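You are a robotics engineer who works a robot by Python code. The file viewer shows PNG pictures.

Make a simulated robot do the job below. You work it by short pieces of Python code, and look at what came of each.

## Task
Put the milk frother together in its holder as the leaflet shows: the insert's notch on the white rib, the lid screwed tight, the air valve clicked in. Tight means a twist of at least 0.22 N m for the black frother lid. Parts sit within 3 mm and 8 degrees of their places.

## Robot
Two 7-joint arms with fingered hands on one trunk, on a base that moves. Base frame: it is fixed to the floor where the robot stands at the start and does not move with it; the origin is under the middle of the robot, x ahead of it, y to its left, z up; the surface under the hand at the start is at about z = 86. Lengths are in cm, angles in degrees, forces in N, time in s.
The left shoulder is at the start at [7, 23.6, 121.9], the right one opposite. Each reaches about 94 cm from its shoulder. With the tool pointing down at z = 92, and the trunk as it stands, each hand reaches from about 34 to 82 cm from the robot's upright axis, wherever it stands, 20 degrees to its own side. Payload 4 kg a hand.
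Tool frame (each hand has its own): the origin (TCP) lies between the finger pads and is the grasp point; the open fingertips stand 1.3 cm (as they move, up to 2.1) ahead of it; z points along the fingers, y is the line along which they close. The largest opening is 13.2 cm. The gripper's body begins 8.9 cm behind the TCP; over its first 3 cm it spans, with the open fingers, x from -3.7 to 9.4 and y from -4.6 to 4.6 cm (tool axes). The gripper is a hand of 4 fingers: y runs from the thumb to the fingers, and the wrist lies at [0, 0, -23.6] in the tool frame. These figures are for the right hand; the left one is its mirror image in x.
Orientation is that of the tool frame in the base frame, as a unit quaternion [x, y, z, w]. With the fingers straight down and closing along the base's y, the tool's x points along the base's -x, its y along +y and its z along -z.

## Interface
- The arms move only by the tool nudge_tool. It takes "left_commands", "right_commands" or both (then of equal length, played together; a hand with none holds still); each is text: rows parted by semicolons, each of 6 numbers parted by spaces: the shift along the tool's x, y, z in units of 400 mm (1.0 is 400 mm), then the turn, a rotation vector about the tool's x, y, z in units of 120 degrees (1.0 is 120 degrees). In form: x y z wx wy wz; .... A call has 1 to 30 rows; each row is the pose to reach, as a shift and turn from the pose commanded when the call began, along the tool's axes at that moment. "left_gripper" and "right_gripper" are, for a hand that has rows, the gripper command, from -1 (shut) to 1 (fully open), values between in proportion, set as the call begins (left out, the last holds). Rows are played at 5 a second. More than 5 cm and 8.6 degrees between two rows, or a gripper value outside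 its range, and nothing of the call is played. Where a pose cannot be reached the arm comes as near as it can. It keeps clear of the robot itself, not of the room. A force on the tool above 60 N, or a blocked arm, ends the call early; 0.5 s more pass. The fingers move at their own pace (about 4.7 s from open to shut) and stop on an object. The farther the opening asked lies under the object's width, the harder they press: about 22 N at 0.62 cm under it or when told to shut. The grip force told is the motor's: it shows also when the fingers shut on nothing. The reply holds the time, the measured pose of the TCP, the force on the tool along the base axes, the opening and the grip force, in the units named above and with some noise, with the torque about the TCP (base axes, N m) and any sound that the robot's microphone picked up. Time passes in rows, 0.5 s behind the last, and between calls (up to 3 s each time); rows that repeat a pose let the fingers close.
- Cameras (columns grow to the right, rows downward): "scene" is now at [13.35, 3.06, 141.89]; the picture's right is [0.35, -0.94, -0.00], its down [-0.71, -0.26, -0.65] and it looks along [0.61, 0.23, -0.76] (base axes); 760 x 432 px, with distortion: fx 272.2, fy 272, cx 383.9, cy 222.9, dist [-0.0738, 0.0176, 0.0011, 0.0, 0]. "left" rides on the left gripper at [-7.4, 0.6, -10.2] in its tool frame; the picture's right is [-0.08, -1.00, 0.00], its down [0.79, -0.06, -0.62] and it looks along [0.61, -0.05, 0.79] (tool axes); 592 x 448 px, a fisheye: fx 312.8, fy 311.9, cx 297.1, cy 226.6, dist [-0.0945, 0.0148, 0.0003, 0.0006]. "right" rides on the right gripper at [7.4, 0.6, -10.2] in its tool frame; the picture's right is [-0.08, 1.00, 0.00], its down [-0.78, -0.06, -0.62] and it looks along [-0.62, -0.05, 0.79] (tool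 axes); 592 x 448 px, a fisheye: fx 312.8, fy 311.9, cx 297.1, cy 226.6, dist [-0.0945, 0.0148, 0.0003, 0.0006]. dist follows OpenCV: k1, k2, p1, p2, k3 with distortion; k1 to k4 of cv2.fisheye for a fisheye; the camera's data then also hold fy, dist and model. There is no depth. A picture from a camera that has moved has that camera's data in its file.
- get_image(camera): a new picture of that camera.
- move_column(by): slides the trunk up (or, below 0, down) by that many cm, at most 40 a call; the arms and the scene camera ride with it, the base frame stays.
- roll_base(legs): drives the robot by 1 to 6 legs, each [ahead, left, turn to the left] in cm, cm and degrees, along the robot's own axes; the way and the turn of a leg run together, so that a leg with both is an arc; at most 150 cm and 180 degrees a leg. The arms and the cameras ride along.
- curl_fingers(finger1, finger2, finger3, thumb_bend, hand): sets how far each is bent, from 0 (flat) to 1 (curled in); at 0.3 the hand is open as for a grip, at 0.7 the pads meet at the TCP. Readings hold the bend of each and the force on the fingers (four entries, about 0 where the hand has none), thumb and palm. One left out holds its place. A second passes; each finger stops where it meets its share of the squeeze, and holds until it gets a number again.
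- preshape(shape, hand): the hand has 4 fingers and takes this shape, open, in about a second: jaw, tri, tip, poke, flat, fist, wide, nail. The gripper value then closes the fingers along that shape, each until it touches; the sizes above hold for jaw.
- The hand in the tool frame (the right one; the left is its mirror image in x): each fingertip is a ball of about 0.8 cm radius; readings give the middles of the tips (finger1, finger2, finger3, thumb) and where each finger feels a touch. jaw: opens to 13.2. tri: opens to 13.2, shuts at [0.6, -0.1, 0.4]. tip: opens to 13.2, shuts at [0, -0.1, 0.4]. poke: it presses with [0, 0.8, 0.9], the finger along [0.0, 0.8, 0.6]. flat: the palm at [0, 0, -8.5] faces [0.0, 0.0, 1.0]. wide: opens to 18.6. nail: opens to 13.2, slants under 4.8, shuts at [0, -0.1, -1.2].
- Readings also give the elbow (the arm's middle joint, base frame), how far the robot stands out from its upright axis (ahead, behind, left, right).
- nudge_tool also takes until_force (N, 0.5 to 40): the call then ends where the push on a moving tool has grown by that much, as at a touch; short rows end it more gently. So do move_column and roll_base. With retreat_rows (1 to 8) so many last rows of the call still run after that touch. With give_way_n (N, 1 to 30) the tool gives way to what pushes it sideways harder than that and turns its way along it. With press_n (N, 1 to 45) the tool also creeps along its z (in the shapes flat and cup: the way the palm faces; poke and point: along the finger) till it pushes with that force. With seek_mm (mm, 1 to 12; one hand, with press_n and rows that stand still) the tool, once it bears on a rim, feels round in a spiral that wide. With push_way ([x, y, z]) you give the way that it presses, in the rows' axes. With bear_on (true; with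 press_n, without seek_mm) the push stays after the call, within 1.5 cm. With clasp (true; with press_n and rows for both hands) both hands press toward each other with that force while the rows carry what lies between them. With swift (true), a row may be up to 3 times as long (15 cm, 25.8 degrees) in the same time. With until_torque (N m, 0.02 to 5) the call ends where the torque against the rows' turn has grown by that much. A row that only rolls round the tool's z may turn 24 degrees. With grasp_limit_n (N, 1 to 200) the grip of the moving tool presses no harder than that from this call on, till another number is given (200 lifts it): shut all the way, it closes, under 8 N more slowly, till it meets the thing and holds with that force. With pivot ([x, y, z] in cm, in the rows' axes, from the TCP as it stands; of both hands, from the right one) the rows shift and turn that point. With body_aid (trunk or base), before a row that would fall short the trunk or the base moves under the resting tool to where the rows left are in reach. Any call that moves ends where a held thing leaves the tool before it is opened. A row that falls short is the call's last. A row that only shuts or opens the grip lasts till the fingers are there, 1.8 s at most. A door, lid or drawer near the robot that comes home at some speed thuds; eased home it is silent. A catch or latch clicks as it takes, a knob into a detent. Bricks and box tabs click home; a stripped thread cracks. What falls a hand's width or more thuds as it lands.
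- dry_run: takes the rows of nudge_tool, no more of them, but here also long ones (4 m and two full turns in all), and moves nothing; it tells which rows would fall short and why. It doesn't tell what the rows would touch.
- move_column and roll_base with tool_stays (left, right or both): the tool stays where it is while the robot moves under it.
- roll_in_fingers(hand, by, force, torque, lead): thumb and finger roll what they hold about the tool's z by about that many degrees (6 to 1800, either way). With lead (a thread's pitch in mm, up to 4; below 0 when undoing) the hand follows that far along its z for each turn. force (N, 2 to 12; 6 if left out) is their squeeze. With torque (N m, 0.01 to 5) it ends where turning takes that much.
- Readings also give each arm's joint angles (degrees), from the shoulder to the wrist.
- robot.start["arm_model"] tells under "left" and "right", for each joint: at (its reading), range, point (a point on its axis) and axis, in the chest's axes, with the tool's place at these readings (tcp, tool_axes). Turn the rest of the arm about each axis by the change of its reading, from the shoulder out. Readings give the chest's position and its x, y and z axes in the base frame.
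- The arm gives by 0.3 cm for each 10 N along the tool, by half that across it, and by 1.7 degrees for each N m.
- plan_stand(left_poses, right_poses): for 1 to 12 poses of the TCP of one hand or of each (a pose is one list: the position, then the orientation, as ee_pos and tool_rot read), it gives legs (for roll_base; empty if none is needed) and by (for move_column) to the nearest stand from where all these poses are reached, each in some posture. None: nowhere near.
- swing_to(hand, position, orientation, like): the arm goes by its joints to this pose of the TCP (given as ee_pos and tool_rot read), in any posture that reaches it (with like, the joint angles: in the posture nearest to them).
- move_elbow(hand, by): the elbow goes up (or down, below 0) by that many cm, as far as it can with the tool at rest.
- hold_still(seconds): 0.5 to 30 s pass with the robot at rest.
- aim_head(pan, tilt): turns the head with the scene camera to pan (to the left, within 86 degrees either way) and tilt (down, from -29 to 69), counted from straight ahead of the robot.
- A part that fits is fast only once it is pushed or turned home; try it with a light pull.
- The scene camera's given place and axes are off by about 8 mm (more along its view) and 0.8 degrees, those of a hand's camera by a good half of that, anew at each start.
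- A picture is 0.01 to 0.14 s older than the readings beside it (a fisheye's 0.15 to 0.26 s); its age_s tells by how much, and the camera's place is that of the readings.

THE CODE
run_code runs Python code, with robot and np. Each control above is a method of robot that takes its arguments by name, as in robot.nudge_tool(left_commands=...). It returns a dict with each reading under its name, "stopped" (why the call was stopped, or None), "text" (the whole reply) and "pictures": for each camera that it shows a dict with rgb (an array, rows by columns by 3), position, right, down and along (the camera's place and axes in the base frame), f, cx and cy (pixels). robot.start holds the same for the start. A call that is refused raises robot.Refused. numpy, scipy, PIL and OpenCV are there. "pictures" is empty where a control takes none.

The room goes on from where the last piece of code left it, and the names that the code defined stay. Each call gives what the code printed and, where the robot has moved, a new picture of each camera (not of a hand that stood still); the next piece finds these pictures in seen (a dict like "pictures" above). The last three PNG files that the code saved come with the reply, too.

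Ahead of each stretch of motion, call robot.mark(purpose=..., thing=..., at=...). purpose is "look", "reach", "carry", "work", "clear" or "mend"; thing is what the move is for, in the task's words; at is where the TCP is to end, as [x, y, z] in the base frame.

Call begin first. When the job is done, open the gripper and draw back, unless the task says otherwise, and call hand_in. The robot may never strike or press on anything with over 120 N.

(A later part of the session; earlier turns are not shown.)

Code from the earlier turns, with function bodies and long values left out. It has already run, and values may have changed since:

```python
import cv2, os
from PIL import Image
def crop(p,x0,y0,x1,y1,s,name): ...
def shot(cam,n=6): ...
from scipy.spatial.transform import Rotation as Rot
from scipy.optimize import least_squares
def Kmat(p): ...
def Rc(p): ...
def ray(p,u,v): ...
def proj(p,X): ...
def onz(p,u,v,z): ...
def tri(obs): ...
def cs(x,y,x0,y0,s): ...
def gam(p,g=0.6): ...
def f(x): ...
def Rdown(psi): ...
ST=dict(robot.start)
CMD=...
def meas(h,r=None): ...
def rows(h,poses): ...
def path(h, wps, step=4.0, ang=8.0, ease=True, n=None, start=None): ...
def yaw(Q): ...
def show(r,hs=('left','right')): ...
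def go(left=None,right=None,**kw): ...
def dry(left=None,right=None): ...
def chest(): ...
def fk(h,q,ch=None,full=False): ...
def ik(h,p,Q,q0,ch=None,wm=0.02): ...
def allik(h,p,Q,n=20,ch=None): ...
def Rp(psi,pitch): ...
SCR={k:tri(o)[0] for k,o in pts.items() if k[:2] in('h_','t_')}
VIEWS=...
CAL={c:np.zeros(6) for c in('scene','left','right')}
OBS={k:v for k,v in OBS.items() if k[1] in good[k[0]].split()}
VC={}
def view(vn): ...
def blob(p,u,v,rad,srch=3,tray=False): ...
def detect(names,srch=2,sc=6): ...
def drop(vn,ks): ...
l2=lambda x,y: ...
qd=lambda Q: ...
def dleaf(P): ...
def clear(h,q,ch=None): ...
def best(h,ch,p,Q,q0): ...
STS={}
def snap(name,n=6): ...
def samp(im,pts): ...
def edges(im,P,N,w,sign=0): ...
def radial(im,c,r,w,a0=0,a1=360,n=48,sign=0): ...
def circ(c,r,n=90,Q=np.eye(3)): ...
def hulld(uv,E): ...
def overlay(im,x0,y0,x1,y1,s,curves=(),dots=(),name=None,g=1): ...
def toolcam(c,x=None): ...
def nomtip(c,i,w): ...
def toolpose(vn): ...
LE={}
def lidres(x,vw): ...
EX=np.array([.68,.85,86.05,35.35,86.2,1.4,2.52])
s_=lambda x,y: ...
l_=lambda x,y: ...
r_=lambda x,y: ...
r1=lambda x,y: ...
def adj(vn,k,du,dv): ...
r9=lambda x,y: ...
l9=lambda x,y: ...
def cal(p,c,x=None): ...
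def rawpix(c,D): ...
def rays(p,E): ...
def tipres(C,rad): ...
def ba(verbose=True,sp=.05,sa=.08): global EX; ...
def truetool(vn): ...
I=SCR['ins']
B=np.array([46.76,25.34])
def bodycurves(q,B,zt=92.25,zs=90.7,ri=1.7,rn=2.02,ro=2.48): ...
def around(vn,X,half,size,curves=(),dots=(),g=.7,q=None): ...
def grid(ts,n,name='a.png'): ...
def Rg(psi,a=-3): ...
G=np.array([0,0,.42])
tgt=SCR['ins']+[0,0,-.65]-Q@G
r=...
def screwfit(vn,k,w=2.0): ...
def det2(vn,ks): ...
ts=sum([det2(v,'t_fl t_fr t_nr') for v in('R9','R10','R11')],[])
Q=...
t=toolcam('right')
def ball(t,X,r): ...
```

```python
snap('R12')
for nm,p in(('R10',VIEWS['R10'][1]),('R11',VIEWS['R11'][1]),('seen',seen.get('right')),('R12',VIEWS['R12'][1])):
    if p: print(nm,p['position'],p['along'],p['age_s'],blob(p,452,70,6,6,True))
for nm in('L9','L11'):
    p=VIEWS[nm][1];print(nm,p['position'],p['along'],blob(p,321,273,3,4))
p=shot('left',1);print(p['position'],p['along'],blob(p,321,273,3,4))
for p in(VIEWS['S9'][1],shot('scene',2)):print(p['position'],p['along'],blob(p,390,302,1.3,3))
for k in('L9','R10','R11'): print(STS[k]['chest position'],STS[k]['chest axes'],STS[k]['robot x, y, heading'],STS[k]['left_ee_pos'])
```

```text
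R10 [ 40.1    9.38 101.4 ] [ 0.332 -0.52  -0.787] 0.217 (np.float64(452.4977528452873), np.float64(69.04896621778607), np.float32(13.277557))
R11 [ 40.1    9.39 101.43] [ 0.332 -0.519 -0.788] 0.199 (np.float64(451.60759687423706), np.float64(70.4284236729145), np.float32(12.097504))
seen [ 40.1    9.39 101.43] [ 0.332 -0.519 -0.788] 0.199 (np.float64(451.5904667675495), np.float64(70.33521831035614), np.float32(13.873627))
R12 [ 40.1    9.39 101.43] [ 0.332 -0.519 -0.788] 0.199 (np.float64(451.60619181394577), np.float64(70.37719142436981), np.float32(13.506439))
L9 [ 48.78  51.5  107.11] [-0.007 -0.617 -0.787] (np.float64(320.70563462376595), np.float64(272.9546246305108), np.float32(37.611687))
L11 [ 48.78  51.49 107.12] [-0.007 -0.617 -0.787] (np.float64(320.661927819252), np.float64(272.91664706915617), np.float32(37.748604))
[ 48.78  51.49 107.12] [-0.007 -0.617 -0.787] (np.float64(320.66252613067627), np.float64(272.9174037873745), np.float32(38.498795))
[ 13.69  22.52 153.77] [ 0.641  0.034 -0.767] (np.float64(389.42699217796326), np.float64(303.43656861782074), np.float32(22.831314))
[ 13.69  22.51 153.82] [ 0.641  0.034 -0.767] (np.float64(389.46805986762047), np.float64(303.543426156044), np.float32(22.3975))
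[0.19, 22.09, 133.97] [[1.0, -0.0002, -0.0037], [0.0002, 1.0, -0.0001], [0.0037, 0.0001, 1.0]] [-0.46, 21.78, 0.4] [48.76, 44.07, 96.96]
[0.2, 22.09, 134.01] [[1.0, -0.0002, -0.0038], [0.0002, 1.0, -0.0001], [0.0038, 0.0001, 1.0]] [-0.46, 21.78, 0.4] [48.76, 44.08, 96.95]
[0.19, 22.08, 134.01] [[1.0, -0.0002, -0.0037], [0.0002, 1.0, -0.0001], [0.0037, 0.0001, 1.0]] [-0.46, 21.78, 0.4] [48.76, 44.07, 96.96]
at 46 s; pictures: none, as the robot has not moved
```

```python
import inspect
REST={'S0','L0','R0','S2','L7','R11','L11','S9'}
def ba(verbose=True):
    global EX
    ks=list(SCR);vs=[v for v in VIEWS if any(o[0]==v for o in OBS) or v in LE];cams=list(CAL)
    x0=np.r_[np.concatenate([CAL[c] for c in cams]),np.concatenate([SCR[k] for k in ks]),np.concatenate([VC.get(v,np.zeros(6)) for v in vs]),EX]
    ob={v:([ks.index(k) for (w,k) in OBS if w==v],np.array([OBS[w,k] for (w,k) in OBS if w==v])) for v in vs}
    def un(x): return x[:30].reshape(3,10),x[30:30+3*len(ks)].reshape(-1,3),x[30+3*len(ks):-7].reshape(-1,6),x[-7:]
    cache={};qc={}
    def f(x,pr=False):
        C,X,W,ex=un(x);out=[]
        for i,v in enumerate(vs):
            c,p=VIEWS[v];key=(v,C[cams.index(c)].tobytes(),W[i].tobytes(),X.tobytes(),ex.tobytes() if v in LE else 0)
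            if key not in cache or pr:
                if key[:3] not in qc: qc[key[:3]]=cal(cal(p,c,C[cams.index(c)]),c,W[i])
                sp,sa=(.05,.06) if v in REST else (.15,.15)
                q=qc[key[:3]];o=[W[i]/np.r_[[sp]*3,[sa]*3]]
                if ob[v][0]:
                    e=proj(q,X[ob[v][0]])-ob[v][1];o.append(e.ravel()/.25)
                    if pr: print(v,'rms %.2f'%np.sqrt((e**2).mean()),'max',ks[ob[v][0][np.abs(e).max(1).argmax()]],np.abs(e).max().round(2),W[i])
                if v in LE: o.append(hulld(proj(q,np.r_[circ(ex[2:5],ex[6],40),circ(ex[2:5]+[0,0,ex[5]],ex[6],40)]),LE[v])/1.2)
                cache[key]=np.concatenate(o)
            out.append(cache[key])
        out.append(C[0]/np.r_[.6,.6,1,.7,.7,.7,.2,.5,.5,.1]);out+= [C[i]/np.r_[.35,.35,.6,.5,.5,.5,.2,.5,.5,.1] for i in(1,2)]
        key=(C.tobytes(),ex[:2].tobytes())
        if key not in cache: cache[key]=np.concatenate(tipres(dict(zip(cams,C)),ex[:2]))/.25
        out.append(cache[key])
        for g in('h_','t_'):
            z=X[[i for i,k in enumerate(ks) if k.startswith(g)],2];out.append((z-z.mean())/.01)
        return np.concatenate(out)
    s=least_squares(f,x0,loss='soft_l1',f_scale=2,max_nfev=15);C,X,W,EX=un(s.x)
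    sd=np.sqrt(np.diag(np.linalg.pinv(s.jac.T@s.jac)));Cs,Xs,_,es=un(sd);print('cost',s.cost)
    for i,c in enumerate(cams): CAL[c]=C[i];print(c,C[i],'+-',Cs[i].round(2))
    for i,k in enumerate(ks): SCR[k]=X[i]; (verbose and print(k,X[i],Xs[i]))
    for i,v in enumerate(vs): VC[v]=W[i]
    print('EX',EX,es);f(s.x,verbose)
drop('R10','t_nr')
ts=det2('L11','h_nl h_fl h_fr')+det2('L9','h_nl h_fl h_fr');grid(ts,6,'d.png')
for k in('h_nr','t_nl','t_fl','rib'): OBS['L11',k]=OBS['L9',k]
ba()
for vn in('R9','R10','R11'):
    P,Q=truetool(vn);print(vn,P,toolpose(vn)[0],'stem top in tool',Q.T@(SCR['ins']-P))
X=onz(view('R11'),*cs(1121-750,559,230,110,5),SCR['ins'][2]);print(X,Q.T@(X-P))
```

```text
cost 52.68523953999143
scene [ 0.692  0.461  0.393  0.172  0.327  0.304 -0.005 -0.119 -0.054  0.011] +- [0.22 0.25 0.18 0.22 0.18 0.11 0.19 0.48 0.48 0.09]
left [-0.045  0.294  0.607 -0.374  0.316  0.374 -0.029  0.097  0.005 -0.047] +- [0.06 0.05 0.09 0.12 0.13 0.09 0.15 0.47 0.46 0.09]
right [-0.291  0.13   0.866 -0.136 -0.183 -0.374  0.016  0.123  0.258 -0.047] +- [0.05 0.06 0.09 0.14 0.15 0.1  0.16 0.47 0.48 0.09]
h_nl [43.562 29.906 86.605] [0.041 0.045 0.094]
h_nr [42.582 21.59  86.607] [0.042 0.046 0.094]
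h_fr [49.913 20.728 86.603] [0.044 0.048 0.094]
h_fl [50.883 29.038 86.605] [0.043 0.046 0.094]
t_nl [42.025 12.479 86.426] [0.046 0.05  0.097]
t_fl [48.321 11.732 86.433] [0.047 0.049 0.097]
t_fr [46.305 -5.484 86.431] [0.063 0.068 0.097]
t_nr [39.967 -4.739 86.428] [0.062 0.07  0.097]
ins [44.117  2.969 91.346] [0.053 0.057 0.101]
rib [48.253 25.16  92.111] [0.041 0.048 0.091]
EX [ 0.761  0.888 86.107 35.393 86.13   1.359  2.553] [0.045 0.055 0.084 0.092 0.232 0.111 0.023]
S0 rms 0.15 max t_nl 0.4 [ 0.007 -0.004  0.001  0.011  0.014  0.003]
S2 rms 0.08 max h_nl 0.18 [-0.01   0.016 -0.006 -0.031 -0.016  0.009]
S3 rms 0.06 max t_nl 0.14 [-0.004 -0.016  0.036  0.033 -0.007  0.013]
L0 rms 0.18 max ins 0.54 [-0.055 -0.006  0.    -0.    -0.025 -0.001]
L1 rms 0.08 max t_fl 0.14 [-0.057  0.021 -0.043 -0.006  0.003  0.007]
L2 rms 0.04 max h_fl 0.07 [-0.028  0.01   0.046 -0.003 -0.037 -0.007]
R0 rms 0.17 max ins 0.39 [ 0.04   0.029  0.008 -0.034  0.01   0.091]
R1 rms 0.17 max ins 0.4 [-0.01  -0.09  -0.127 -0.002 -0.037 -0.029]
S4 rms 0.08 max t_nr 0.15 [ 0.    -0.004 -0.041  0.005  0.013  0.023]
L3 rms 0.11 max t_fr 0.29 [-0.022  0.077 -0.111 -0.039 -0.028 -0.061]
R2 rms 0.07 max t_nr 0.19 [ 0.019 -0.033 -0.04   0.047 -0.034  0.084]
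S5 rms 0.06 max t_nl 0.12 [ 0.032 -0.046  0.055  0.077 -0.016 -0.06 ]
L4 rms 0.07 max h_nl 0.1 [ 0.207 -0.017 -0.003  0.011  0.087  0.078]
R4 rms 0.07 max t_nr 0.16 [ 0.014 -0.066 -0.09   0.102  0.005  0.036]
S9 rms 0.08 max h_fr 0.15 [ 0.004 -0.001  0.001  0.003  0.005 -0.006]
L9 rms 0.08 max h_fr 0.14 [ 0.039  0.076  0.031 -0.003  0.025  0.017]
R9 rms 0.07 max t_nr 0.14 [-0.059 -0.162  0.347  0.022  0.044 -0.002]
R10 rms 0.16 max ins 0.25 [-0.082  0.16  -0.036  0.18  -0.083 -0.225]
R11 rms 0.18 max t_nr 0.24 [-0.041 -0.026  0.014 -0.002  0.007 -0.082]
L11 rms 0.10 max h_nl 0.2 [ 0.041  0.052  0.016 -0.018  0.029  0.004]
R9 [44.041  2.952 95.662] [44.045  3.051 96.037] stem top in tool [-0.018  0.061  4.316]
R10 [44.026  3.008 91.296] [44.084  3.123 91.195] stem top in tool [-0.082  0.058 -0.047]
R11 [44.049  3.132 91.194] [44.089  3.14  91.223] stem top in tool [-0.174 -0.024 -0.153]
[44.194  2.774 91.346] [-0.379 -0.065 -0.155]
at 46 s; pictures: d.png
```

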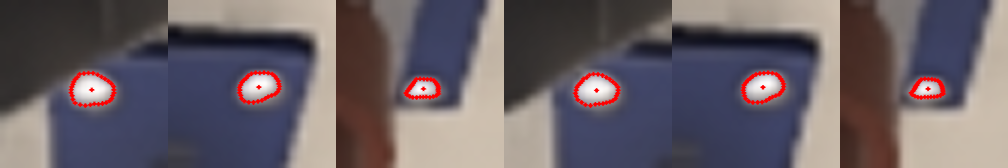

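```python
def path(h,wps,step=4.0,ang=8.0,start=None,soft=True):
    P=[start or CMD[h]]+[(np.array(p,float),Q) for p,Q in wps]
    L=[max(np.linalg.norm(b[0]-a[0])/step,np.degrees(Rot.from_matrix(a[1].T@b[1]).magnitude())/ang,1e-6) for a,b in zip(P,P[1:])]
    C=np.r_[0,np.cumsum(L)];T=C[-1]
    tail=[.6,.25,.05,.005] if soft else [.5]
    w=np.r_[[.5] if T>1 else [],np.ones(max(int(np.ceil(T-.5-sum(tail))),0)),tail]
    ss=np.cumsum(w)/w.sum()*T;out=[]
    for s in ss:
        i=max(min(np.searchsorted(C,s-1e-9)-1,len(L)-1),0);t=min((s-C[i])/L[i],1);a,b=P[i],P[i+1]
        out.append((a[0]+t*(b[0]-a[0]),a[1]@Rot.from_rotvec(t*Rot.from_matrix(a[1].T@b[1]).as_rotvec()).as_matrix()))
    return out
CMD['right']=(truetool('R11')[0],CMD['right'][1])
P,Q=CMD['right'];tgt=P+Q@[-.43,0,0]+[0,0,-.12]
robot.mark(purpose="mend",thing="insert",at=list(tgt))
r=go(right=[(P,Q),(P,Q)]+path('right',[(tgt,Q)]),right_gripper=-0.7)
snap('R13');REST.add('R13')
def refine(vn,ks=None,sp=.12,sa=.1,pr=True):
    c,p=VIEWS[vn];ks=[k for (v,k) in OBS if v==vn];q0=cal(p,c);X=np.array([SCR[k] for k in ks]);U=np.array([OBS[vn,k] for k in ks])
    s=least_squares(lambda x:np.r_[(proj(cal(q0,c,x),X)-U).ravel()/.25,x[:3]/sp,x[3:]/sa],np.zeros(6),loss='soft_l1');VC[vn]=s.x
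    if pr: print(vn,'corr',s.x,'res',(s.fun[:-6]*.25).round(2),'tool',truetool(vn)[0],'read',toolpose(vn)[0])
grid(det2('R13','t_fl t_fr t_nr'),3,'d.png');refine('R13')
grid([overlay(VIEWS[v][1]['rgb'],230,110,380,260,5) for v in('R11','R13')],2)
```

```text
t 48.5 stopped: None
right pos [44.37  2.75 91.17] yaw -56.9 z [ 0.044  0.026 -0.999] F [-0.5, 0.0, 0.7] T [0.0, 0.01, 0.04] w 1.99 g 0.0 
   ff [0.0, 0.0, 0.0, 0.0, 0.0, 0.0] tips [[2.32, 10.17, -1.2], [0.01, 1.68, 0.56], [-2.26, 10.22, -1.23], [0.02, -1.92, 0.37]] J [98.3, 39.9, -123.7, 116.8, -59.3, -8.7, 130.0]
   left_touch : [[-1.9, 1.66, 0.48], [0.06, 2.39, 0.55], [1.75, 1.68, 0.54], [0.03, -2.61, 0.33]]
   right joints allow a turn about the tool's z of : [40.0, -300.0]
R13 corr [ 0.006 -0.133  0.105  0.028  0.025 -0.05 ] res [ 0.01 -0.08 -0.25 -0.1   0.33  0.16] tool [44.303  2.689 91.108] read [44.309  2.64  91.275]
at 49 s; pictures: scene, right, d.png, a.png
```

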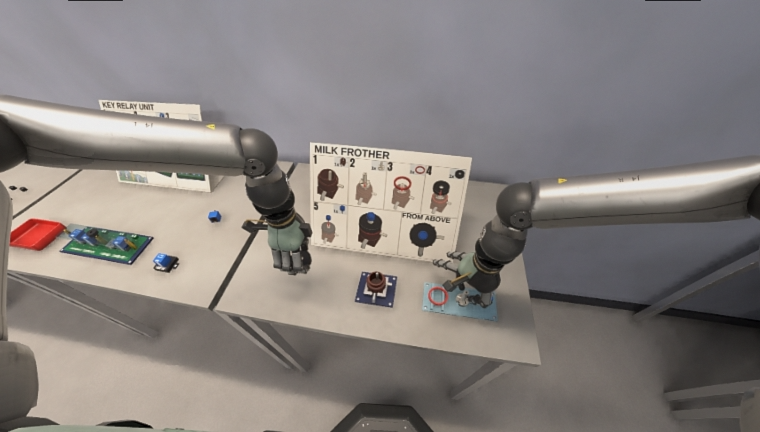

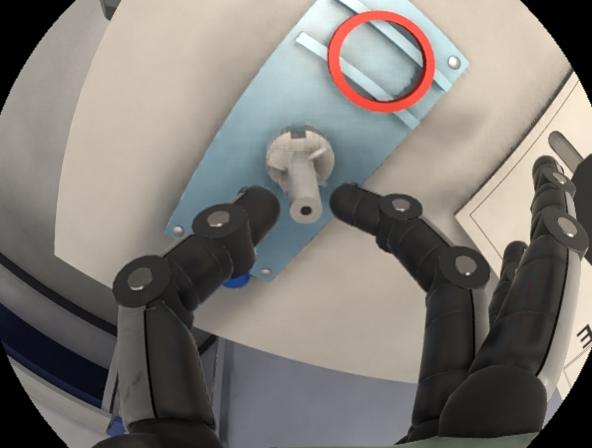

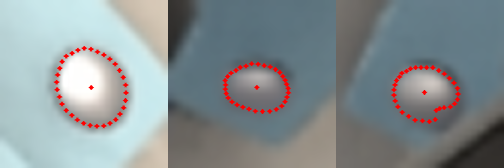

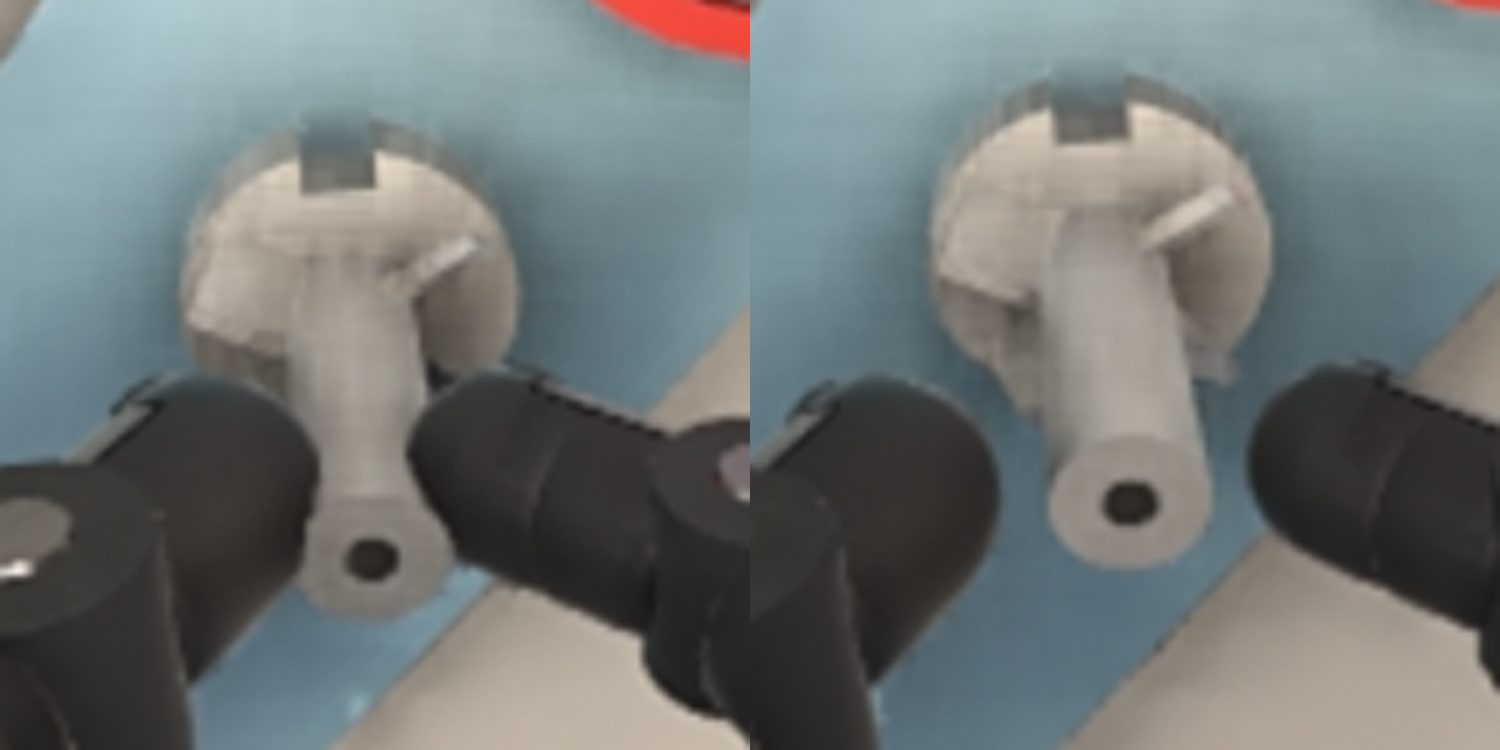

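```python
for vn,(x,y) in(('R10',(384,517)),('R11',(371,559)),('R13',(1131-750,502))):
    q=view(vn);P,Q=truetool(vn);X=onz(q,*cs(x,y,230,110,5),SCR['ins'][2]);print(vn,X,Q.T@(X-P))
for vn,ps in(('R10',((310,163),(384,158))),('R11',((302,194),(377,189))),('R13',((305,146),(381,140)))):
    q=view(vn);print(vn,[onz(q,*cs(x,y,230,110,5),87.1) for x,y in ps])
print([onz(*r9(x,y),87.1) for x,y in((353,210),(479,205))])
def inscurves(q,top,ax=np.array([0,0,1.]),na=123.):
    ax=ax/np.linalg.norm(ax);e1=np.array([np.cos(np.radians(na)),np.sin(np.radians(na)),0]);e1-=ax*(e1@ax);e1/=np.linalg.norm(e1);Q=np.stack([e1,np.cross(ax,e1),ax],1)
    N=np.array([[1.6,.34,0],[1.21,.34,0],[1.21,-.34,0],[1.6,-.34,0]])
    return [proj(q,circ(top,.6,40,Q)),proj(q,circ(top-ax*H1,1.63,60,Q)),proj(q,circ(top-ax*H2,1.63,60,Q)),proj(q,top-ax*H1+N@Q.T)]
H1,H2=4.27,5.05
X13=onz(view('R13'),*cs(381,502,230,110,5),SCR['ins'][2])
grid([around('R9',SCR['ins']-[0,0,3],2.6,700,inscurves(view('R9'),SCR['ins']),g=1),around('R13',X13-[0,0,3],2.6,700,inscurves(view('R13'),X13),g=1)],2)
```

```text
R10 [44.107  2.976 91.346] [-0.07   0.053 -0.048]
R11 [44.194  2.774 91.346] [-0.379 -0.065 -0.155]
R13 [44.219  2.876 91.346] [ 0.202  0.043 -0.236]
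R10 [array([43.173,  3.777, 87.1  ]), array([43.768,  4.154, 87.1  ])]
R11 [array([43.28 ,  3.614, 87.1  ]), array([43.887,  3.993, 87.1  ])]
R13 [array([43.294,  3.659, 87.1  ]), array([43.89 ,  4.045, 87.1  ])]
[array([43.176,  3.807, 87.1  ]), array([43.763,  4.169, 87.1  ])]
R9 origin 258 93 scale 7.777777777777778
R13 origin 242 112 scale 5.932203389830509
at 49 s; pictures: a.png
```

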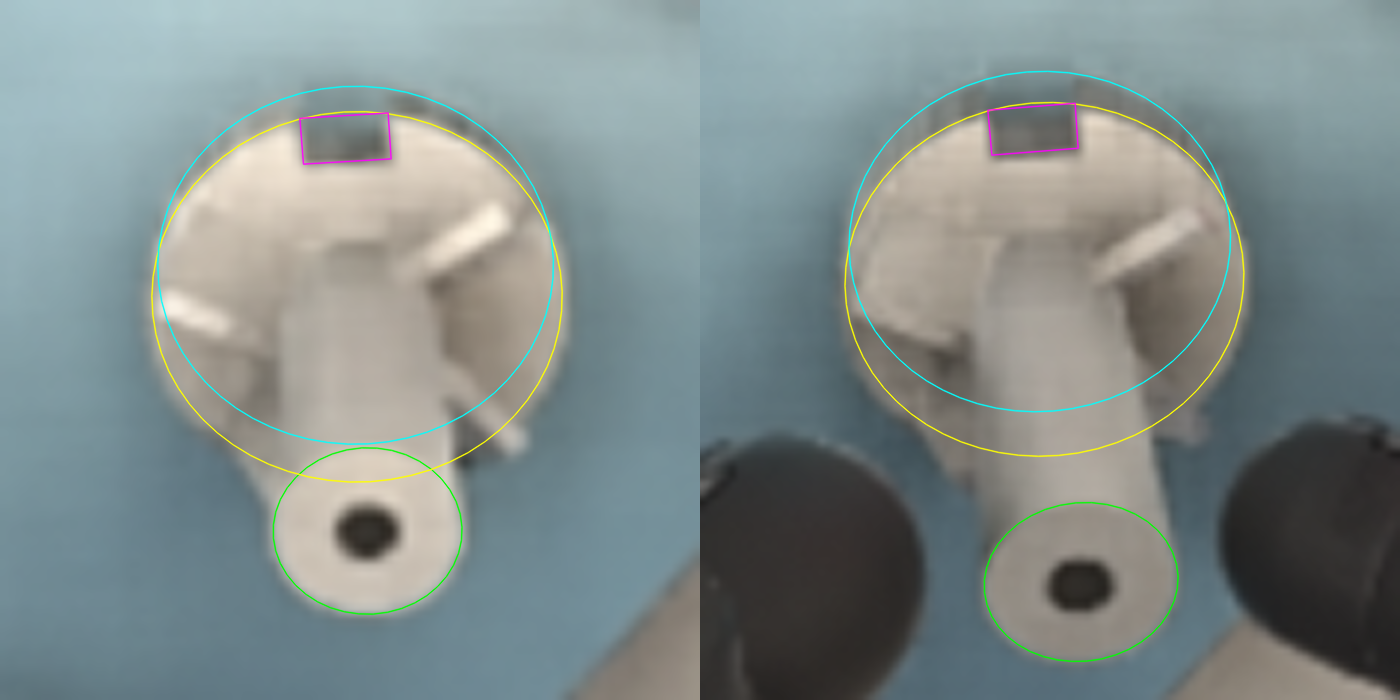

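```python
P,Q=CMD['right'];tgt=P+Q@[.15,0,0]+[0,0,-.05]
r=go(right=[(tgt,Q)]*2)
snap('R14');REST.add('R14');det2('R14','t_fl t_fr t_nr');refine('R14')
def hole(vn,u,v,rad=5):
    im=VIEWS[vn][1]['rgb'];c=np.array([u,v],float)
    for w in(3,2,2): E,g=radial(im,c,rad,w,n=24,sign=1);c=E.mean(0)
    return c
q=view('R14');P,Q=truetool('R14');c=hole('R14',*proj(q,X13)[0]);X=onz(q,*c,SCR['ins'][2]);off=Q.T@(X-P);print(c,X,off)
if abs(off[0]-.04)<.07:
    r=go(right=[CMD['right']]*2,right_gripper=-1,grasp_limit_n=7)
    snap('R15');REST.add('R15');det2('R15','t_fl t_fr t_nr');refine('R15')
    q=view('R15');P,Q=truetool('R15');c=hole('R15',*c);X=onz(q,*c,SCR['ins'][2]);print(c,X,Q.T@(X-P))
    grid([around('R15',X-[0,0,3],2.6,800,inscurves(q,X),g=1)],1)
```

```text
t 49.0 stopped: None
right pos [44.22  2.82 91.15] yaw -56.9 z [ 0.046  0.03  -0.999] F [0.3, -1.2, -0.3] T [0.01, 0.02, 0.01] w 1.99 g 0.1 
   ff [0.1, 0.0, 0.0, 0.0, 0.1, 0.1] tips [[2.32, 10.17, -1.2], [0.01, 1.68, 0.56], [-2.26, 10.22, -1.23], [0.02, -1.92, 0.37]] J [98.2, 39.7, -123.7, 116.9, -59.3, -9.0, 130.1]
   left_touch : [[-1.9, 1.71, 0.52], [0.0, 2.39, 0.57], [1.86, 1.74, 0.48], [0.0, -2.68, 0.44]]
   right joints allow a turn about the tool's z of : [40.0, -310.0]
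R14 corr [ 0.022 -0.055  0.153  0.018  0.03  -0.058] res [ 0.01 -0.08 -0.24 -0.1   0.35  0.18] tool [44.296  2.706 91.107] read [44.243  2.731 91.262]
[305.732 210.425] [44.219  2.876 91.346] [ 0.184  0.039 -0.237]
at 49 s; pictures: scene
```

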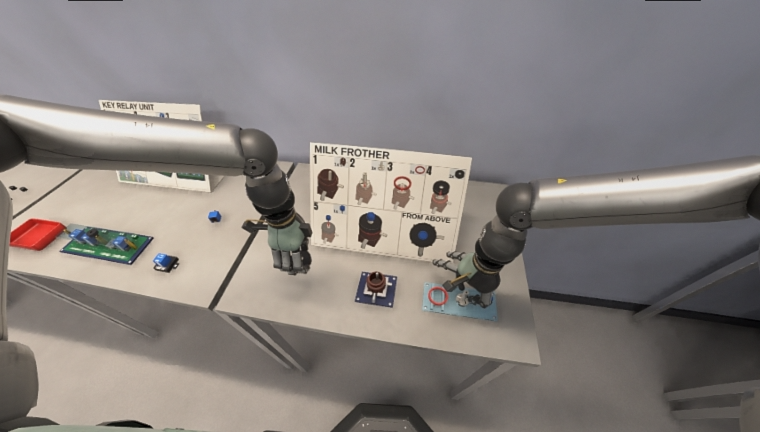

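```python
snap('R14');det2('R14','t_fl t_fr t_nr');refine('R14')
q=view('R14');P,Q=truetool('R14');c=hole('R14',*proj(q,X13)[0]);X=onz(q,*c,SCR['ins'][2]);off=Q.T@(X-P);print(c,X,off,q['age_s'])
print(r['text'])
```

```text
R14 corr [ 0.023 -0.055  0.152  0.018  0.031 -0.064] res [ 0.01 -0.09 -0.25 -0.1   0.36  0.19] tool [44.297  2.707 91.108] read [44.243  2.731 91.262]
[305.715 210.431] [44.22   2.875 91.346] [ 0.183  0.039 -0.236] 0.231
t: 49.0
left_ee_pos: [48.76, 44.07, 96.96]
left_tool_rot: [-0.675, 0.738, 0.0, -0.001]
left_ft_force: [-0.2, 0.1, -0.4]
left_ft_torque: [0.0, 0.02, 0.02]
left_width: 3.91
left_grasp_force: 14.4
left_shape: jaw
left_bend: [0.62, 0.57, 0.63, 0.56]
left_finger forces: [5.5, 4.1, 5.1, 0.0, 13.6, 0.0]
left_fingertips: [[-2.24, 2.11, 0.47], [0.0, 2.95, 0.53], [2.35, 1.99, 0.4], [-0.03, -3.35, 0.35]]
left_touch: [[-1.9, 1.71, 0.52], [0.0, 2.39, 0.57], [1.86, 1.74, 0.48], [0.0, -2.68, 0.44]]
left_joint angles: [107.8, 39.0, -125.2, 110.4, -63.0, 4.7, -26.8]
left_elbow: [34.52, 65.46, 141.2]
right_ee_pos: [44.22, 2.82, 91.15]
right_tool_rot: [0.476, 0.879, 0.024, 0.013]
right_ft_force: [0.3, -1.2, -0.3]
right_ft_torque: [0.01, 0.02, 0.01]
right_width: 1.99
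right_grasp_force: 0.1
right_shape: tip
right_bend: [0.02, 0.65, 0.02, 0.64]
right_finger forces: [0.1, 0.0, 0.0, 0.0, 0.1, 0.1]
right_fingertips: [[2.32, 10.17, -1.2], [0.01, 1.68, 0.56], [-2.26, 10.22, -1.23], [0.02, -1.92, 0.37]]
right_joint angles: [98.2, 39.7, -123.7, 116.9, -59.3, -9.0, 130.1]
right_elbow: [35.1, -21.94, 136.32]
right joints allow a turn about the tool's z of: [40.0, -310.0]
trunk travel left (down, up): [-81.8, 12.2]
robot x, y, heading: [-0.46, 21.78, 0.4]
stands out: [56.2, 28.8, 51.5, 51.7]
chest position: [0.19, 22.08, 134.01]
chest axes: [[1.0, -0.0002, -0.0037], [0.0002, 1.0, 0.0], [0.0037, 0.0, 1.0]]
head pan, tilt: [3.1, 49.9]
at 49 s; pictures: none, as the robot has not moved
```

```python
def rest():
    r=robot.hold_still(seconds=.5);ST.update(r);return r
r=rest();print(r['t'],r['right_ee_pos'])
snap('R14');det2('R14','t_fl t_fr t_nr');refine('R14')
q=view('R14');P,Q=truetool('R14');c=hole('R14',*proj(q,X13)[0]);X=onz(q,*c,SCR['ins'][2]);off=Q.T@(X-P);print(c,X,off,q['age_s'])
if abs(off[0]-.04)<.07:
    r=go(right=[CMD['right']]*2,right_gripper=-1,grasp_limit_n=7)
    snap('R15');REST.add('R15');det2('R15','t_fl t_fr t_nr');refine('R15')
    q=view('R15');P,Q=truetool('R15');c=hole('R15',*c);X=onz(q,*c,SCR['ins'][2]);print(c,X,Q.T@(X-P))
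    grid([around('R15',X-[0,0,3],2.6,800,inscurves(q,X),g=1)],1)
```

```text
49.5 [44.22, 2.83, 91.17]
R14 corr [-0.025 -0.195  0.148  0.038  0.027 -0.137] res [ 0.01 -0.12 -0.41 -0.22  0.71  0.56] tool [44.209  2.8   91.037] read [44.251  2.744 91.28 ]
[306.755 214.462] [44.227  2.869 91.346] [ 0.048  0.068 -0.306] 0.208
t 51.2 stopped: None
right pos [44.22  2.83 91.17] yaw -56.9 z [ 0.047  0.027 -0.999] F [0.4, 0.2, 0.0] T [0.0, -0.02, -0.01] w 0.87 g 6.5 
   ff [0.0, 6.1, 0.0, 0.0, 6.0, 0.0] tips [[2.29, 8.74, -0.11], [-0.04, 1.22, 0.56], [-2.3, 8.73, -0.14], [-0.05, -1.26, 0.29]] J [98.2, 39.7, -123.6, 116.9, -59.3, -8.9, 130.1]
   left_mean force : [-0.05, -0.03, -0.03]
   left_touch : [[-1.89, 1.72, 0.47], [-0.03, 2.45, 0.56], [1.86, 1.65, 0.56], [-0.01, -2.61, 0.49]]
   right_mean force : [-0.02, 0.03, 0.21]
   right_touch : [None, [0.14, 0.67, 0.47], None, [0.09, -0.48, 0.41]]
   right joints allow a turn about the tool's z of : [40.0, -310.0]
R15 corr [-0.03  -0.201  0.144  0.039 -0.004 -0.001] res [ 0.01 -0.01 -0.14 -0.11  0.11  0.08] tool [44.196  2.8   91.037] read [44.25   2.743 91.28 ]
[307.472 213.4  ] [44.213  2.923 91.346] [ 0.093  0.097 -0.304]
R15 origin 243 115 scale 6.779661016949152
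at 51 s; pictures: scene, right, a.png
```

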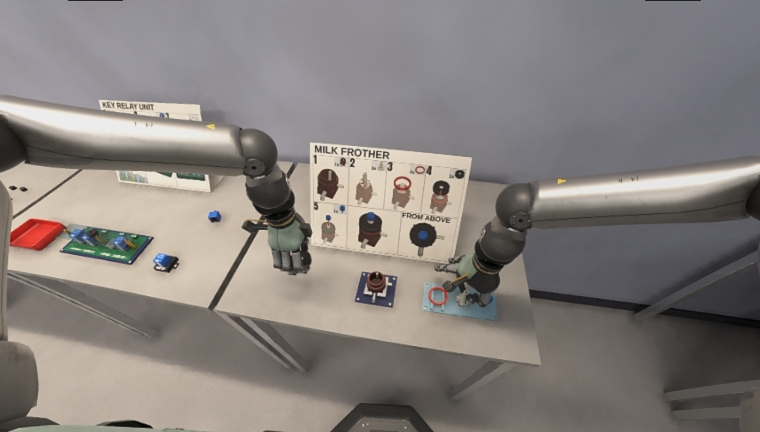

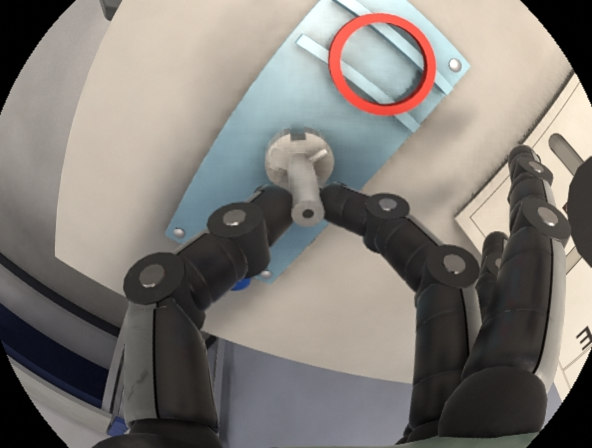

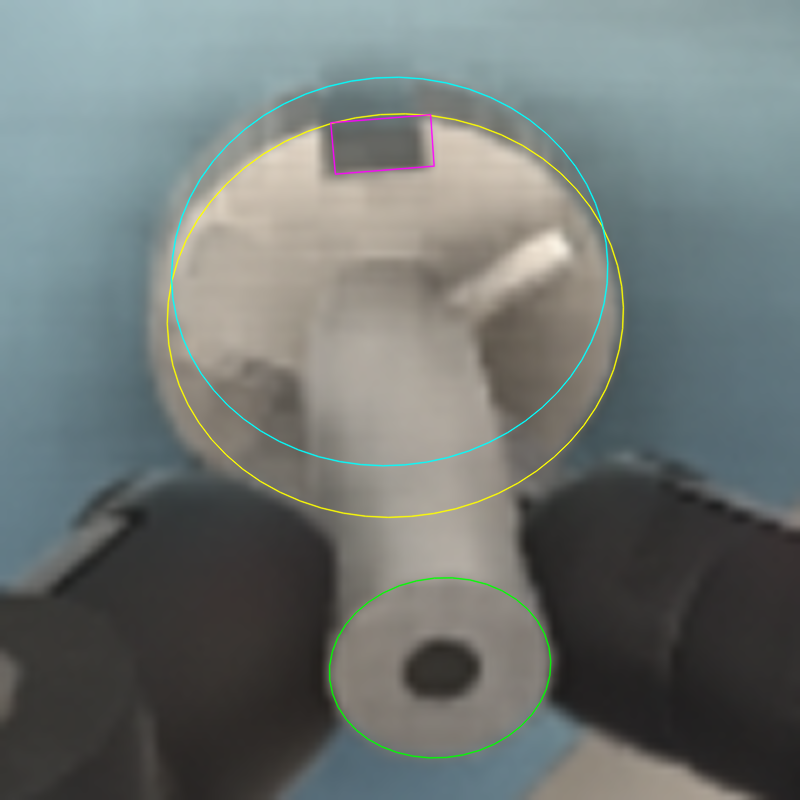

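```python
B=np.array([46.78,25.33])
robot.mark(purpose="carry",thing="insert",at=[46.8,25.3,93.8])
CMD['right']=(truetool('R15')[0],CMD['right'][1]);P,Q=CMD['right']
pr=path('right',[(P+[0,0,1.6],Q),(P+[0.2,1.5,7],Rg(-20))],step=1.6,soft=False)
r=go(right=pr)
if not r['stopped'] and r['right_grasp_force']>4:
    pr=path('right',[([45.8,16,100],Rg(85)),([B[0],B[1]-.3,99.3],Rg(160)),([*B,98.0],Rg(173.3))],step=2,ang=8.3);print(len(pr))
    d=dry(right=pr)
    if 'short' not in d['text']:
        r=go(right=pr);snap('R16');snap('L16')
        grid([around('R16',np.array([*B,94]),4,750,g=.9),around('L16',np.array([*B,94]),5,750,g=.8)[::-1,::-1]],2)
```

```text
t 53.0 stopped: None
right pos [44.5   4.38 98.24] yaw -19.9 z [ 0.02   0.053 -0.998] F [-0.5, 1.3, 0.2] T [-0.03, 0.01, 0.02] w 0.86 g 7.4 
   ff [0.0, 6.2, 0.0, 0.0, 6.0, 0.1] tips [[2.26, 7.84, 0.34], [-0.04, 1.22, 0.56], [-2.32, 7.89, 0.36], [-0.05, -1.26, 0.29]] J [108.6, 39.5, -122.2, 121.0, -62.3, 1.6, 98.0]
   left_touch : [[-1.85, 1.65, 0.54], [0.06, 2.36, 0.43], [1.74, 1.77, 0.5], [-0.06, -2.54, 0.38]]
   right_touch : [None, [0.16, 0.65, 0.49], None, [0.09, -0.55, 0.34]]
   right joints allow a turn about the tool's z of : [70.0, -270.0]
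27
right hand would fall short: row 23, 24, 25, 26, 27 (row 23: joint 5, 7 at its end (1 is at the shoulder); short by 0.3 cm and 109.0 degrees; another posture of the arm reaches the last pose; with body_aid the robot looks for a place from which the rows are in reach)
right fingertips at the last pose, as now bent (base frame): [[48.2, 17.2, 98.2], [46.7, 24.1, 97.7], [43.6, 17.7, 98.2], [46.9, 26.6, 97.8]]
at 53 s; pictures: scene, right
```

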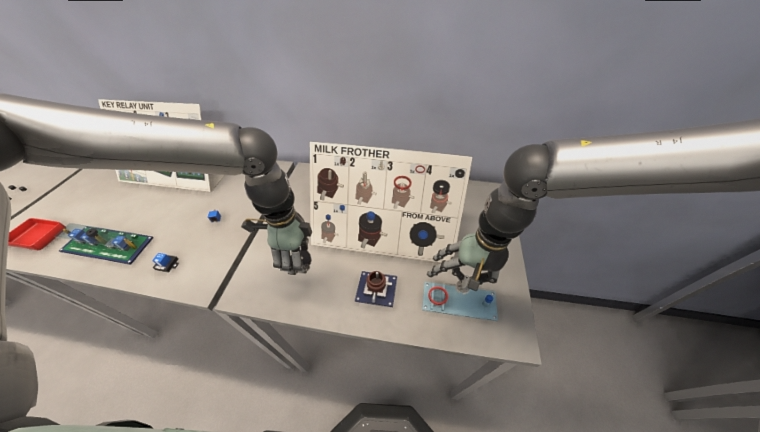

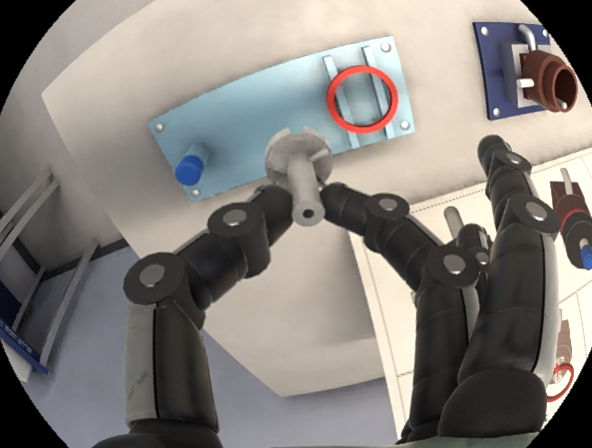

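```python
def rows(h,poses):
    p0,Q0=CMD[h];out=[];prev=np.zeros(3)
    for p,Q in poses:
        d=Q0.T@(np.array(p)-p0)/40; w=Rot.from_matrix(Q0.T@Q).as_rotvec(degrees=True);n=np.linalg.norm(w)
        if n>1e-6:
            w2=w*(1-360/n)
            if np.linalg.norm(w2-prev)<np.linalg.norm(w-prev): w=w2
        prev=w;out.append(' '.join('%.5f'%v for v in np.r_[d,w/120]))
    return '; '.join(out)
d=dry(right=pr)
if 'short' not in d['text']:
    r=go(right=pr);snap('R16');snap('L16')
    grid([around('R16',np.array([*B,94]),4,750,g=.9),around('L16',np.array([*B,94]),5,750,g=.8)[::-1,::-1]],2)
```

```text
every row is in reach
right fingertips at the last pose, as now bent (base frame): [[48.2, 17.2, 98.2], [46.7, 24.1, 97.7], [43.6, 17.7, 98.2], [46.9, 26.6, 97.8]]
t 58.7 stopped: None
right pos [46.76 25.18 98.17] yaw 173.1 z [-0.007 -0.05  -0.999] F [0.0, 0.8, 0.3] T [0.01, -0.01, 0.01] w 0.83 g 6.2 
   ff [0.1, 6.0, 0.0, 0.1, 5.9, 0.0] tips [[2.26, 7.84, 0.34], [-0.04, 1.22, 0.56], [-2.32, 7.89, 0.36], [-0.05, -1.26, 0.29]] J [114.6, -5.5, -128.5, 97.1, -49.7, 20.4, -72.3]
   left_touch : [[-1.87, 1.67, 0.44], [0.03, 2.46, 0.53], [1.78, 1.8, 0.49], [0.03, -2.56, 0.37]]
   right_touch : [None, [0.1, 0.58, 0.52], None, [0.12, -0.66, 0.35]]
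   right joints allow a turn about the tool's z of : [260.0, -110.0]
R16 origin 220 79 scale 4.62962962962963
L16 origin 222 304 scale 6.818181818181818
at 59 s; pictures: scene, right, a.png
```

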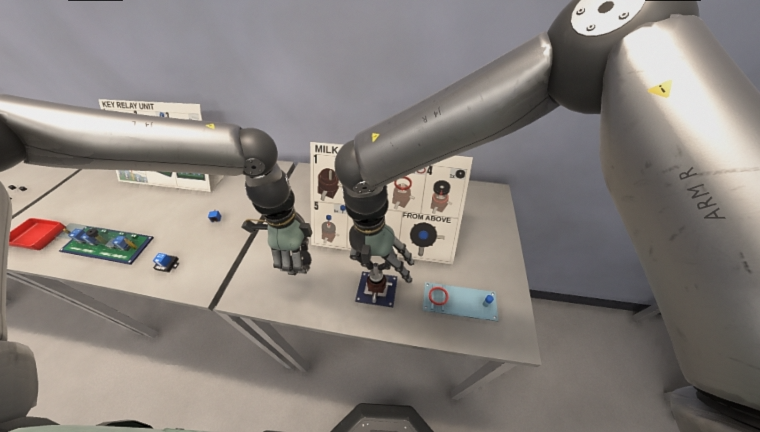

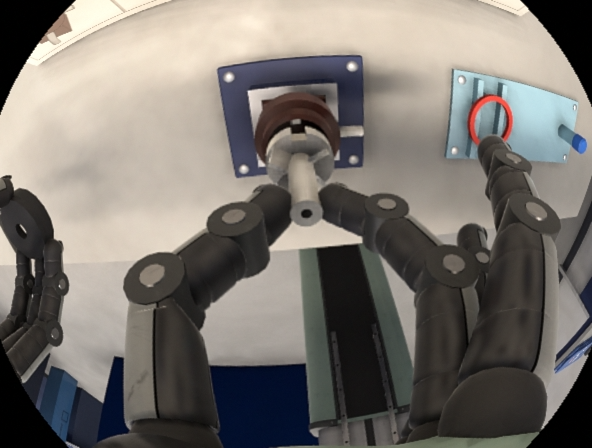

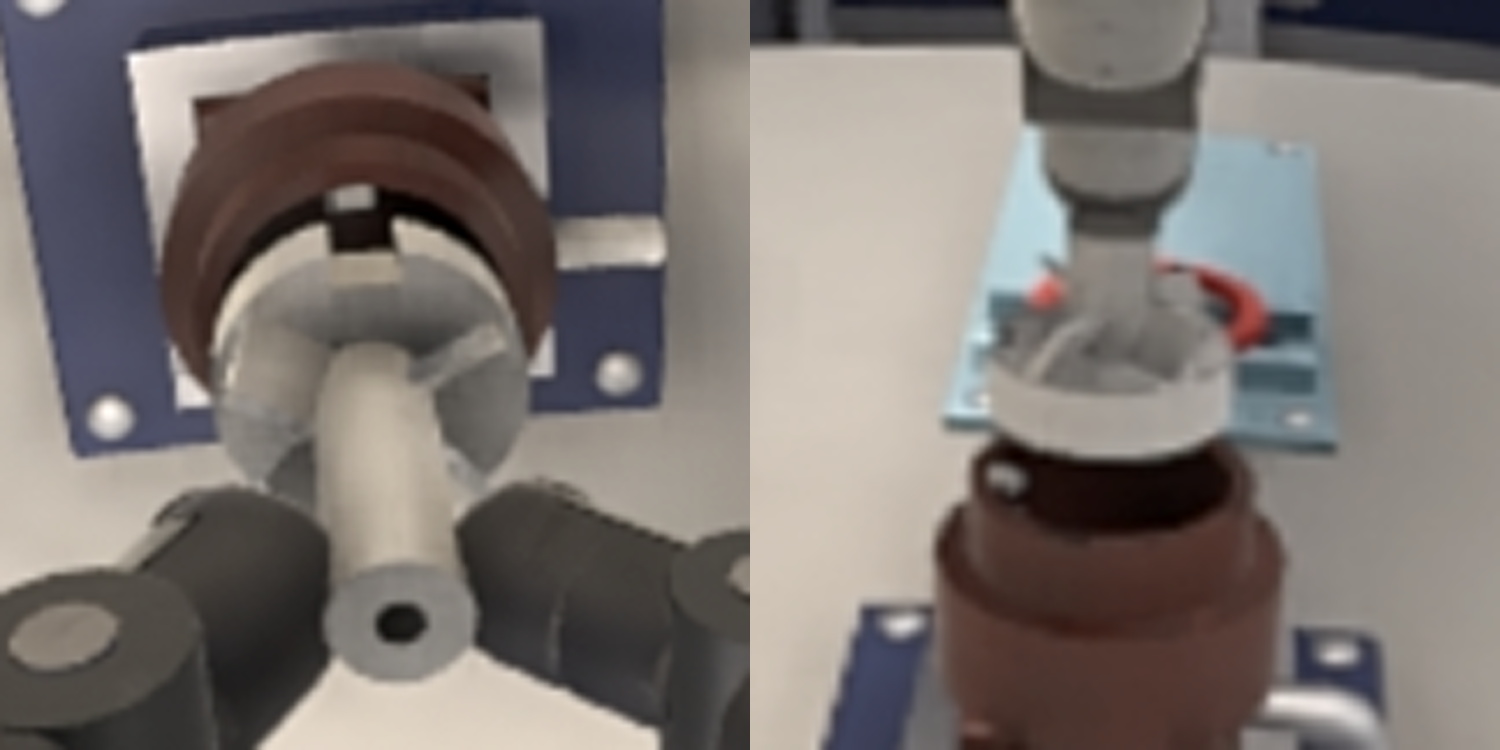

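```python
ts=det2('R16','h_nl h_nr h_fl h_fr t_nl t_fl')+det2('L16','h_nl h_fl h_fr');grid(ts,9,'d.png')
for k in('h_nr','t_nl'): OBS['L16',k]=OBS['L9',k]
REST|={'R16','L16'};REST-={'R13','R14'};drop('R14','t_nr')
refine('R16');refine('L16')
def arc(c,r,a0,a1,n=24,Q=np.eye(3)):
    a=np.radians(np.linspace(a0,a1,n));return np.array(c)+r*np.stack([np.cos(a),np.sin(a),0*a],1)@Q.T
def seg(a,b,n=8): return np.linspace(a,b,n)
def edgefit(x0,model,prior,ws=(2.5,1.5,1.2),cams=None):
    x0=np.array(x0,float);x=x0.copy();cams=dict(cams or {})
    for vn,_ in model(x):
        if vn not in cams: cams[vn]=view(vn)
    for w in ws:
        D=[]
        for vn,X in model(x):
            U=proj(cams[vn],X);T=np.gradient(U,axis=0);N=np.stack([T[:,1],-T[:,0]],1);N/=np.linalg.norm(N,axis=1)[:,None]
            E,g=edges(VIEWS[vn][1]['rgb'],U,N,w);D.append((vn,E,N,np.clip(g/8,0,1)*(np.abs(((E-U)*N).sum(1))<w-.05)))
        f=lambda x:np.r_[np.concatenate([((proj(cams[vn],X)-E)*N).sum(1)*W for (vn,X),(_,E,N,W) in zip(model(x),D)])/.4,(x-x0)/prior]
        s=least_squares(f,x,loss='soft_l1');x=s.x
    print('fit',x,'sd',np.sqrt(np.diag(np.linalg.inv(s.jac.T@s.jac))),'rms px %.2f'%(.4*np.sqrt((s.fun[:-len(x)]**2).mean())))
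    dots={}
    for vn,E,N,W in D: dots.setdefault(vn,[]).append(E[W>.3])
    return x,dots
def bodym(x):
    bx,by,zt,zs,ri,rn,ro=x
    return [('R16',arc([bx,by,zt],ri,10,55)),('R16',arc([bx,by,zt],ri,-65,-25)),('R16',arc([bx,by,zs],ro,55,110)),('R16',arc([bx,by,zs],ro,-125,-70)),('R16',arc([bx,by,zt],rn,-70,55)),('R16',arc([bx,by,zs],rn,-70,55)),
    ('L11',arc([bx,by,zt],ri,20,320,50)),('L11',arc([bx,by,zt],rn,190,340,30)),('L11',arc([bx,by,zt],rn,30,150)),('L11',arc([bx,by,zs],rn,30,150)),('L11',arc([bx,by,zs],ro,-40,210,40))]
xb,dots=edgefit([*B,92.13,90.95,1.72,2.02,2.5],bodym,.3)
B=xb[:2];BZ=dict(zip(('zt','zs','ri','rn','ro'),xb[2:]))
def insframe(x):
    Q=Rot.from_rotvec(np.radians([x[3],x[4],0])).as_matrix()@Rot.from_euler('z',x[5],degrees=True).as_matrix();return np.array(x[:3]),Q
def insm(x,R='R16',L='L16'):
    c,Q=insframe(x);T=lambda P:np.array(P)@Q.T+c;rd=x[6];h=.8;H=5.05
    return [(R,T(arc([0,0,H],.2,0,345))),(R,T(arc([0,0,H],.6,90,270))),(R,T(arc([0,0,0],rd,16,75))),(R,T(arc([0,0,0],rd,-75,-16))),(R,T(arc([0,0,h],rd,16,70))),(R,T(arc([0,0,h],rd,-70,-16))),
    (R,T(seg([1.21,-.25,0],[1.21,.25,0]))),(R,T(seg([1.21,-.25,h],[1.21,.25,h]))),(R,T(seg([1.28,.34,0],[1.52,.34,0]))),(R,T(seg([1.28,-.34,0],[1.52,-.34,0]))),
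    (L,T(arc([0,0,0],rd,20,160,40))),(L,T(arc([0,0,h],rd,20,160))),(L,T(seg([.6,0,2.2],[.6,0,3]))),(L,T(seg([-.6,0,2.4],[-.6,0,3]))),(L,T(seg([-rd,0,.1],[-rd,0,.7]))),(L,T(seg([rd,0,.1],[rd,0,.7])))]
P,Q=truetool('R16');top=P+Q@[.093,.097,-.304]
xi,di=edgefit([*(top-[0,-.08,5.05]),1,0,-6.7,1.65],insm,np.array([.3,.3,.3,3,3,5,.1]))
c,Qi=insframe(xi)
OBS['R16','rib']=cs(351,197,220,79,4.62963);rb=onz(view('R16'),*OBS['R16','rib'],BZ['zt']);print('rib',rb,np.degrees(np.arctan2(*(rb[:2]-B)[::-1])))
grid([around(v,np.array([*B,93.3]),3.2,750,inscurves(view(v),c+Qi[:,2]*5.05,Qi[:,2],xi[5])+bodycurves(view(v),B,**BZ),dots=di[v]+dots.get(v,[]),g=.8) for v in('R16','L16')],2)
```

```text
R16 corr [ 0.106 -0.095  0.178  0.034  0.051  0.079] res [ 0.2  -0.09 -0.07 -0.18 -0.02  0.01 -0.45  0.02  0.1  -0.02  0.13  0.56] tool [46.757 25.33  98.143] read [46.811 25.448 98.339]
L16 corr [ 0.003 -0.032 -0.007 -0.011 -0.009  0.021] res [ 0.01 -0.25  0.04  0.05 -0.16 -0.01  0.1   0.19 -0.02  0.  ] tool [48.763 44.084 96.898] read [48.762 44.057 96.911]
fit [46.797 25.291 92.231 90.986  1.669  1.972  2.489] sd [0.005 0.003 0.009 0.009 0.005 0.006 0.004] rms px 0.47
fit [46.876 25.306 93.431  0.276  0.02  -8.67   1.647] sd [0.006 0.006 0.009 0.08  0.124 0.321 0.005] rms px 0.52
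rib [48.344 25.137 92.231] -5.70256265268661
R16 origin 236 92 scale 5.9523809523809526
L16 origin 243 318 scale 10.714285714285714
at 59 s; pictures: d.png, a.png
```

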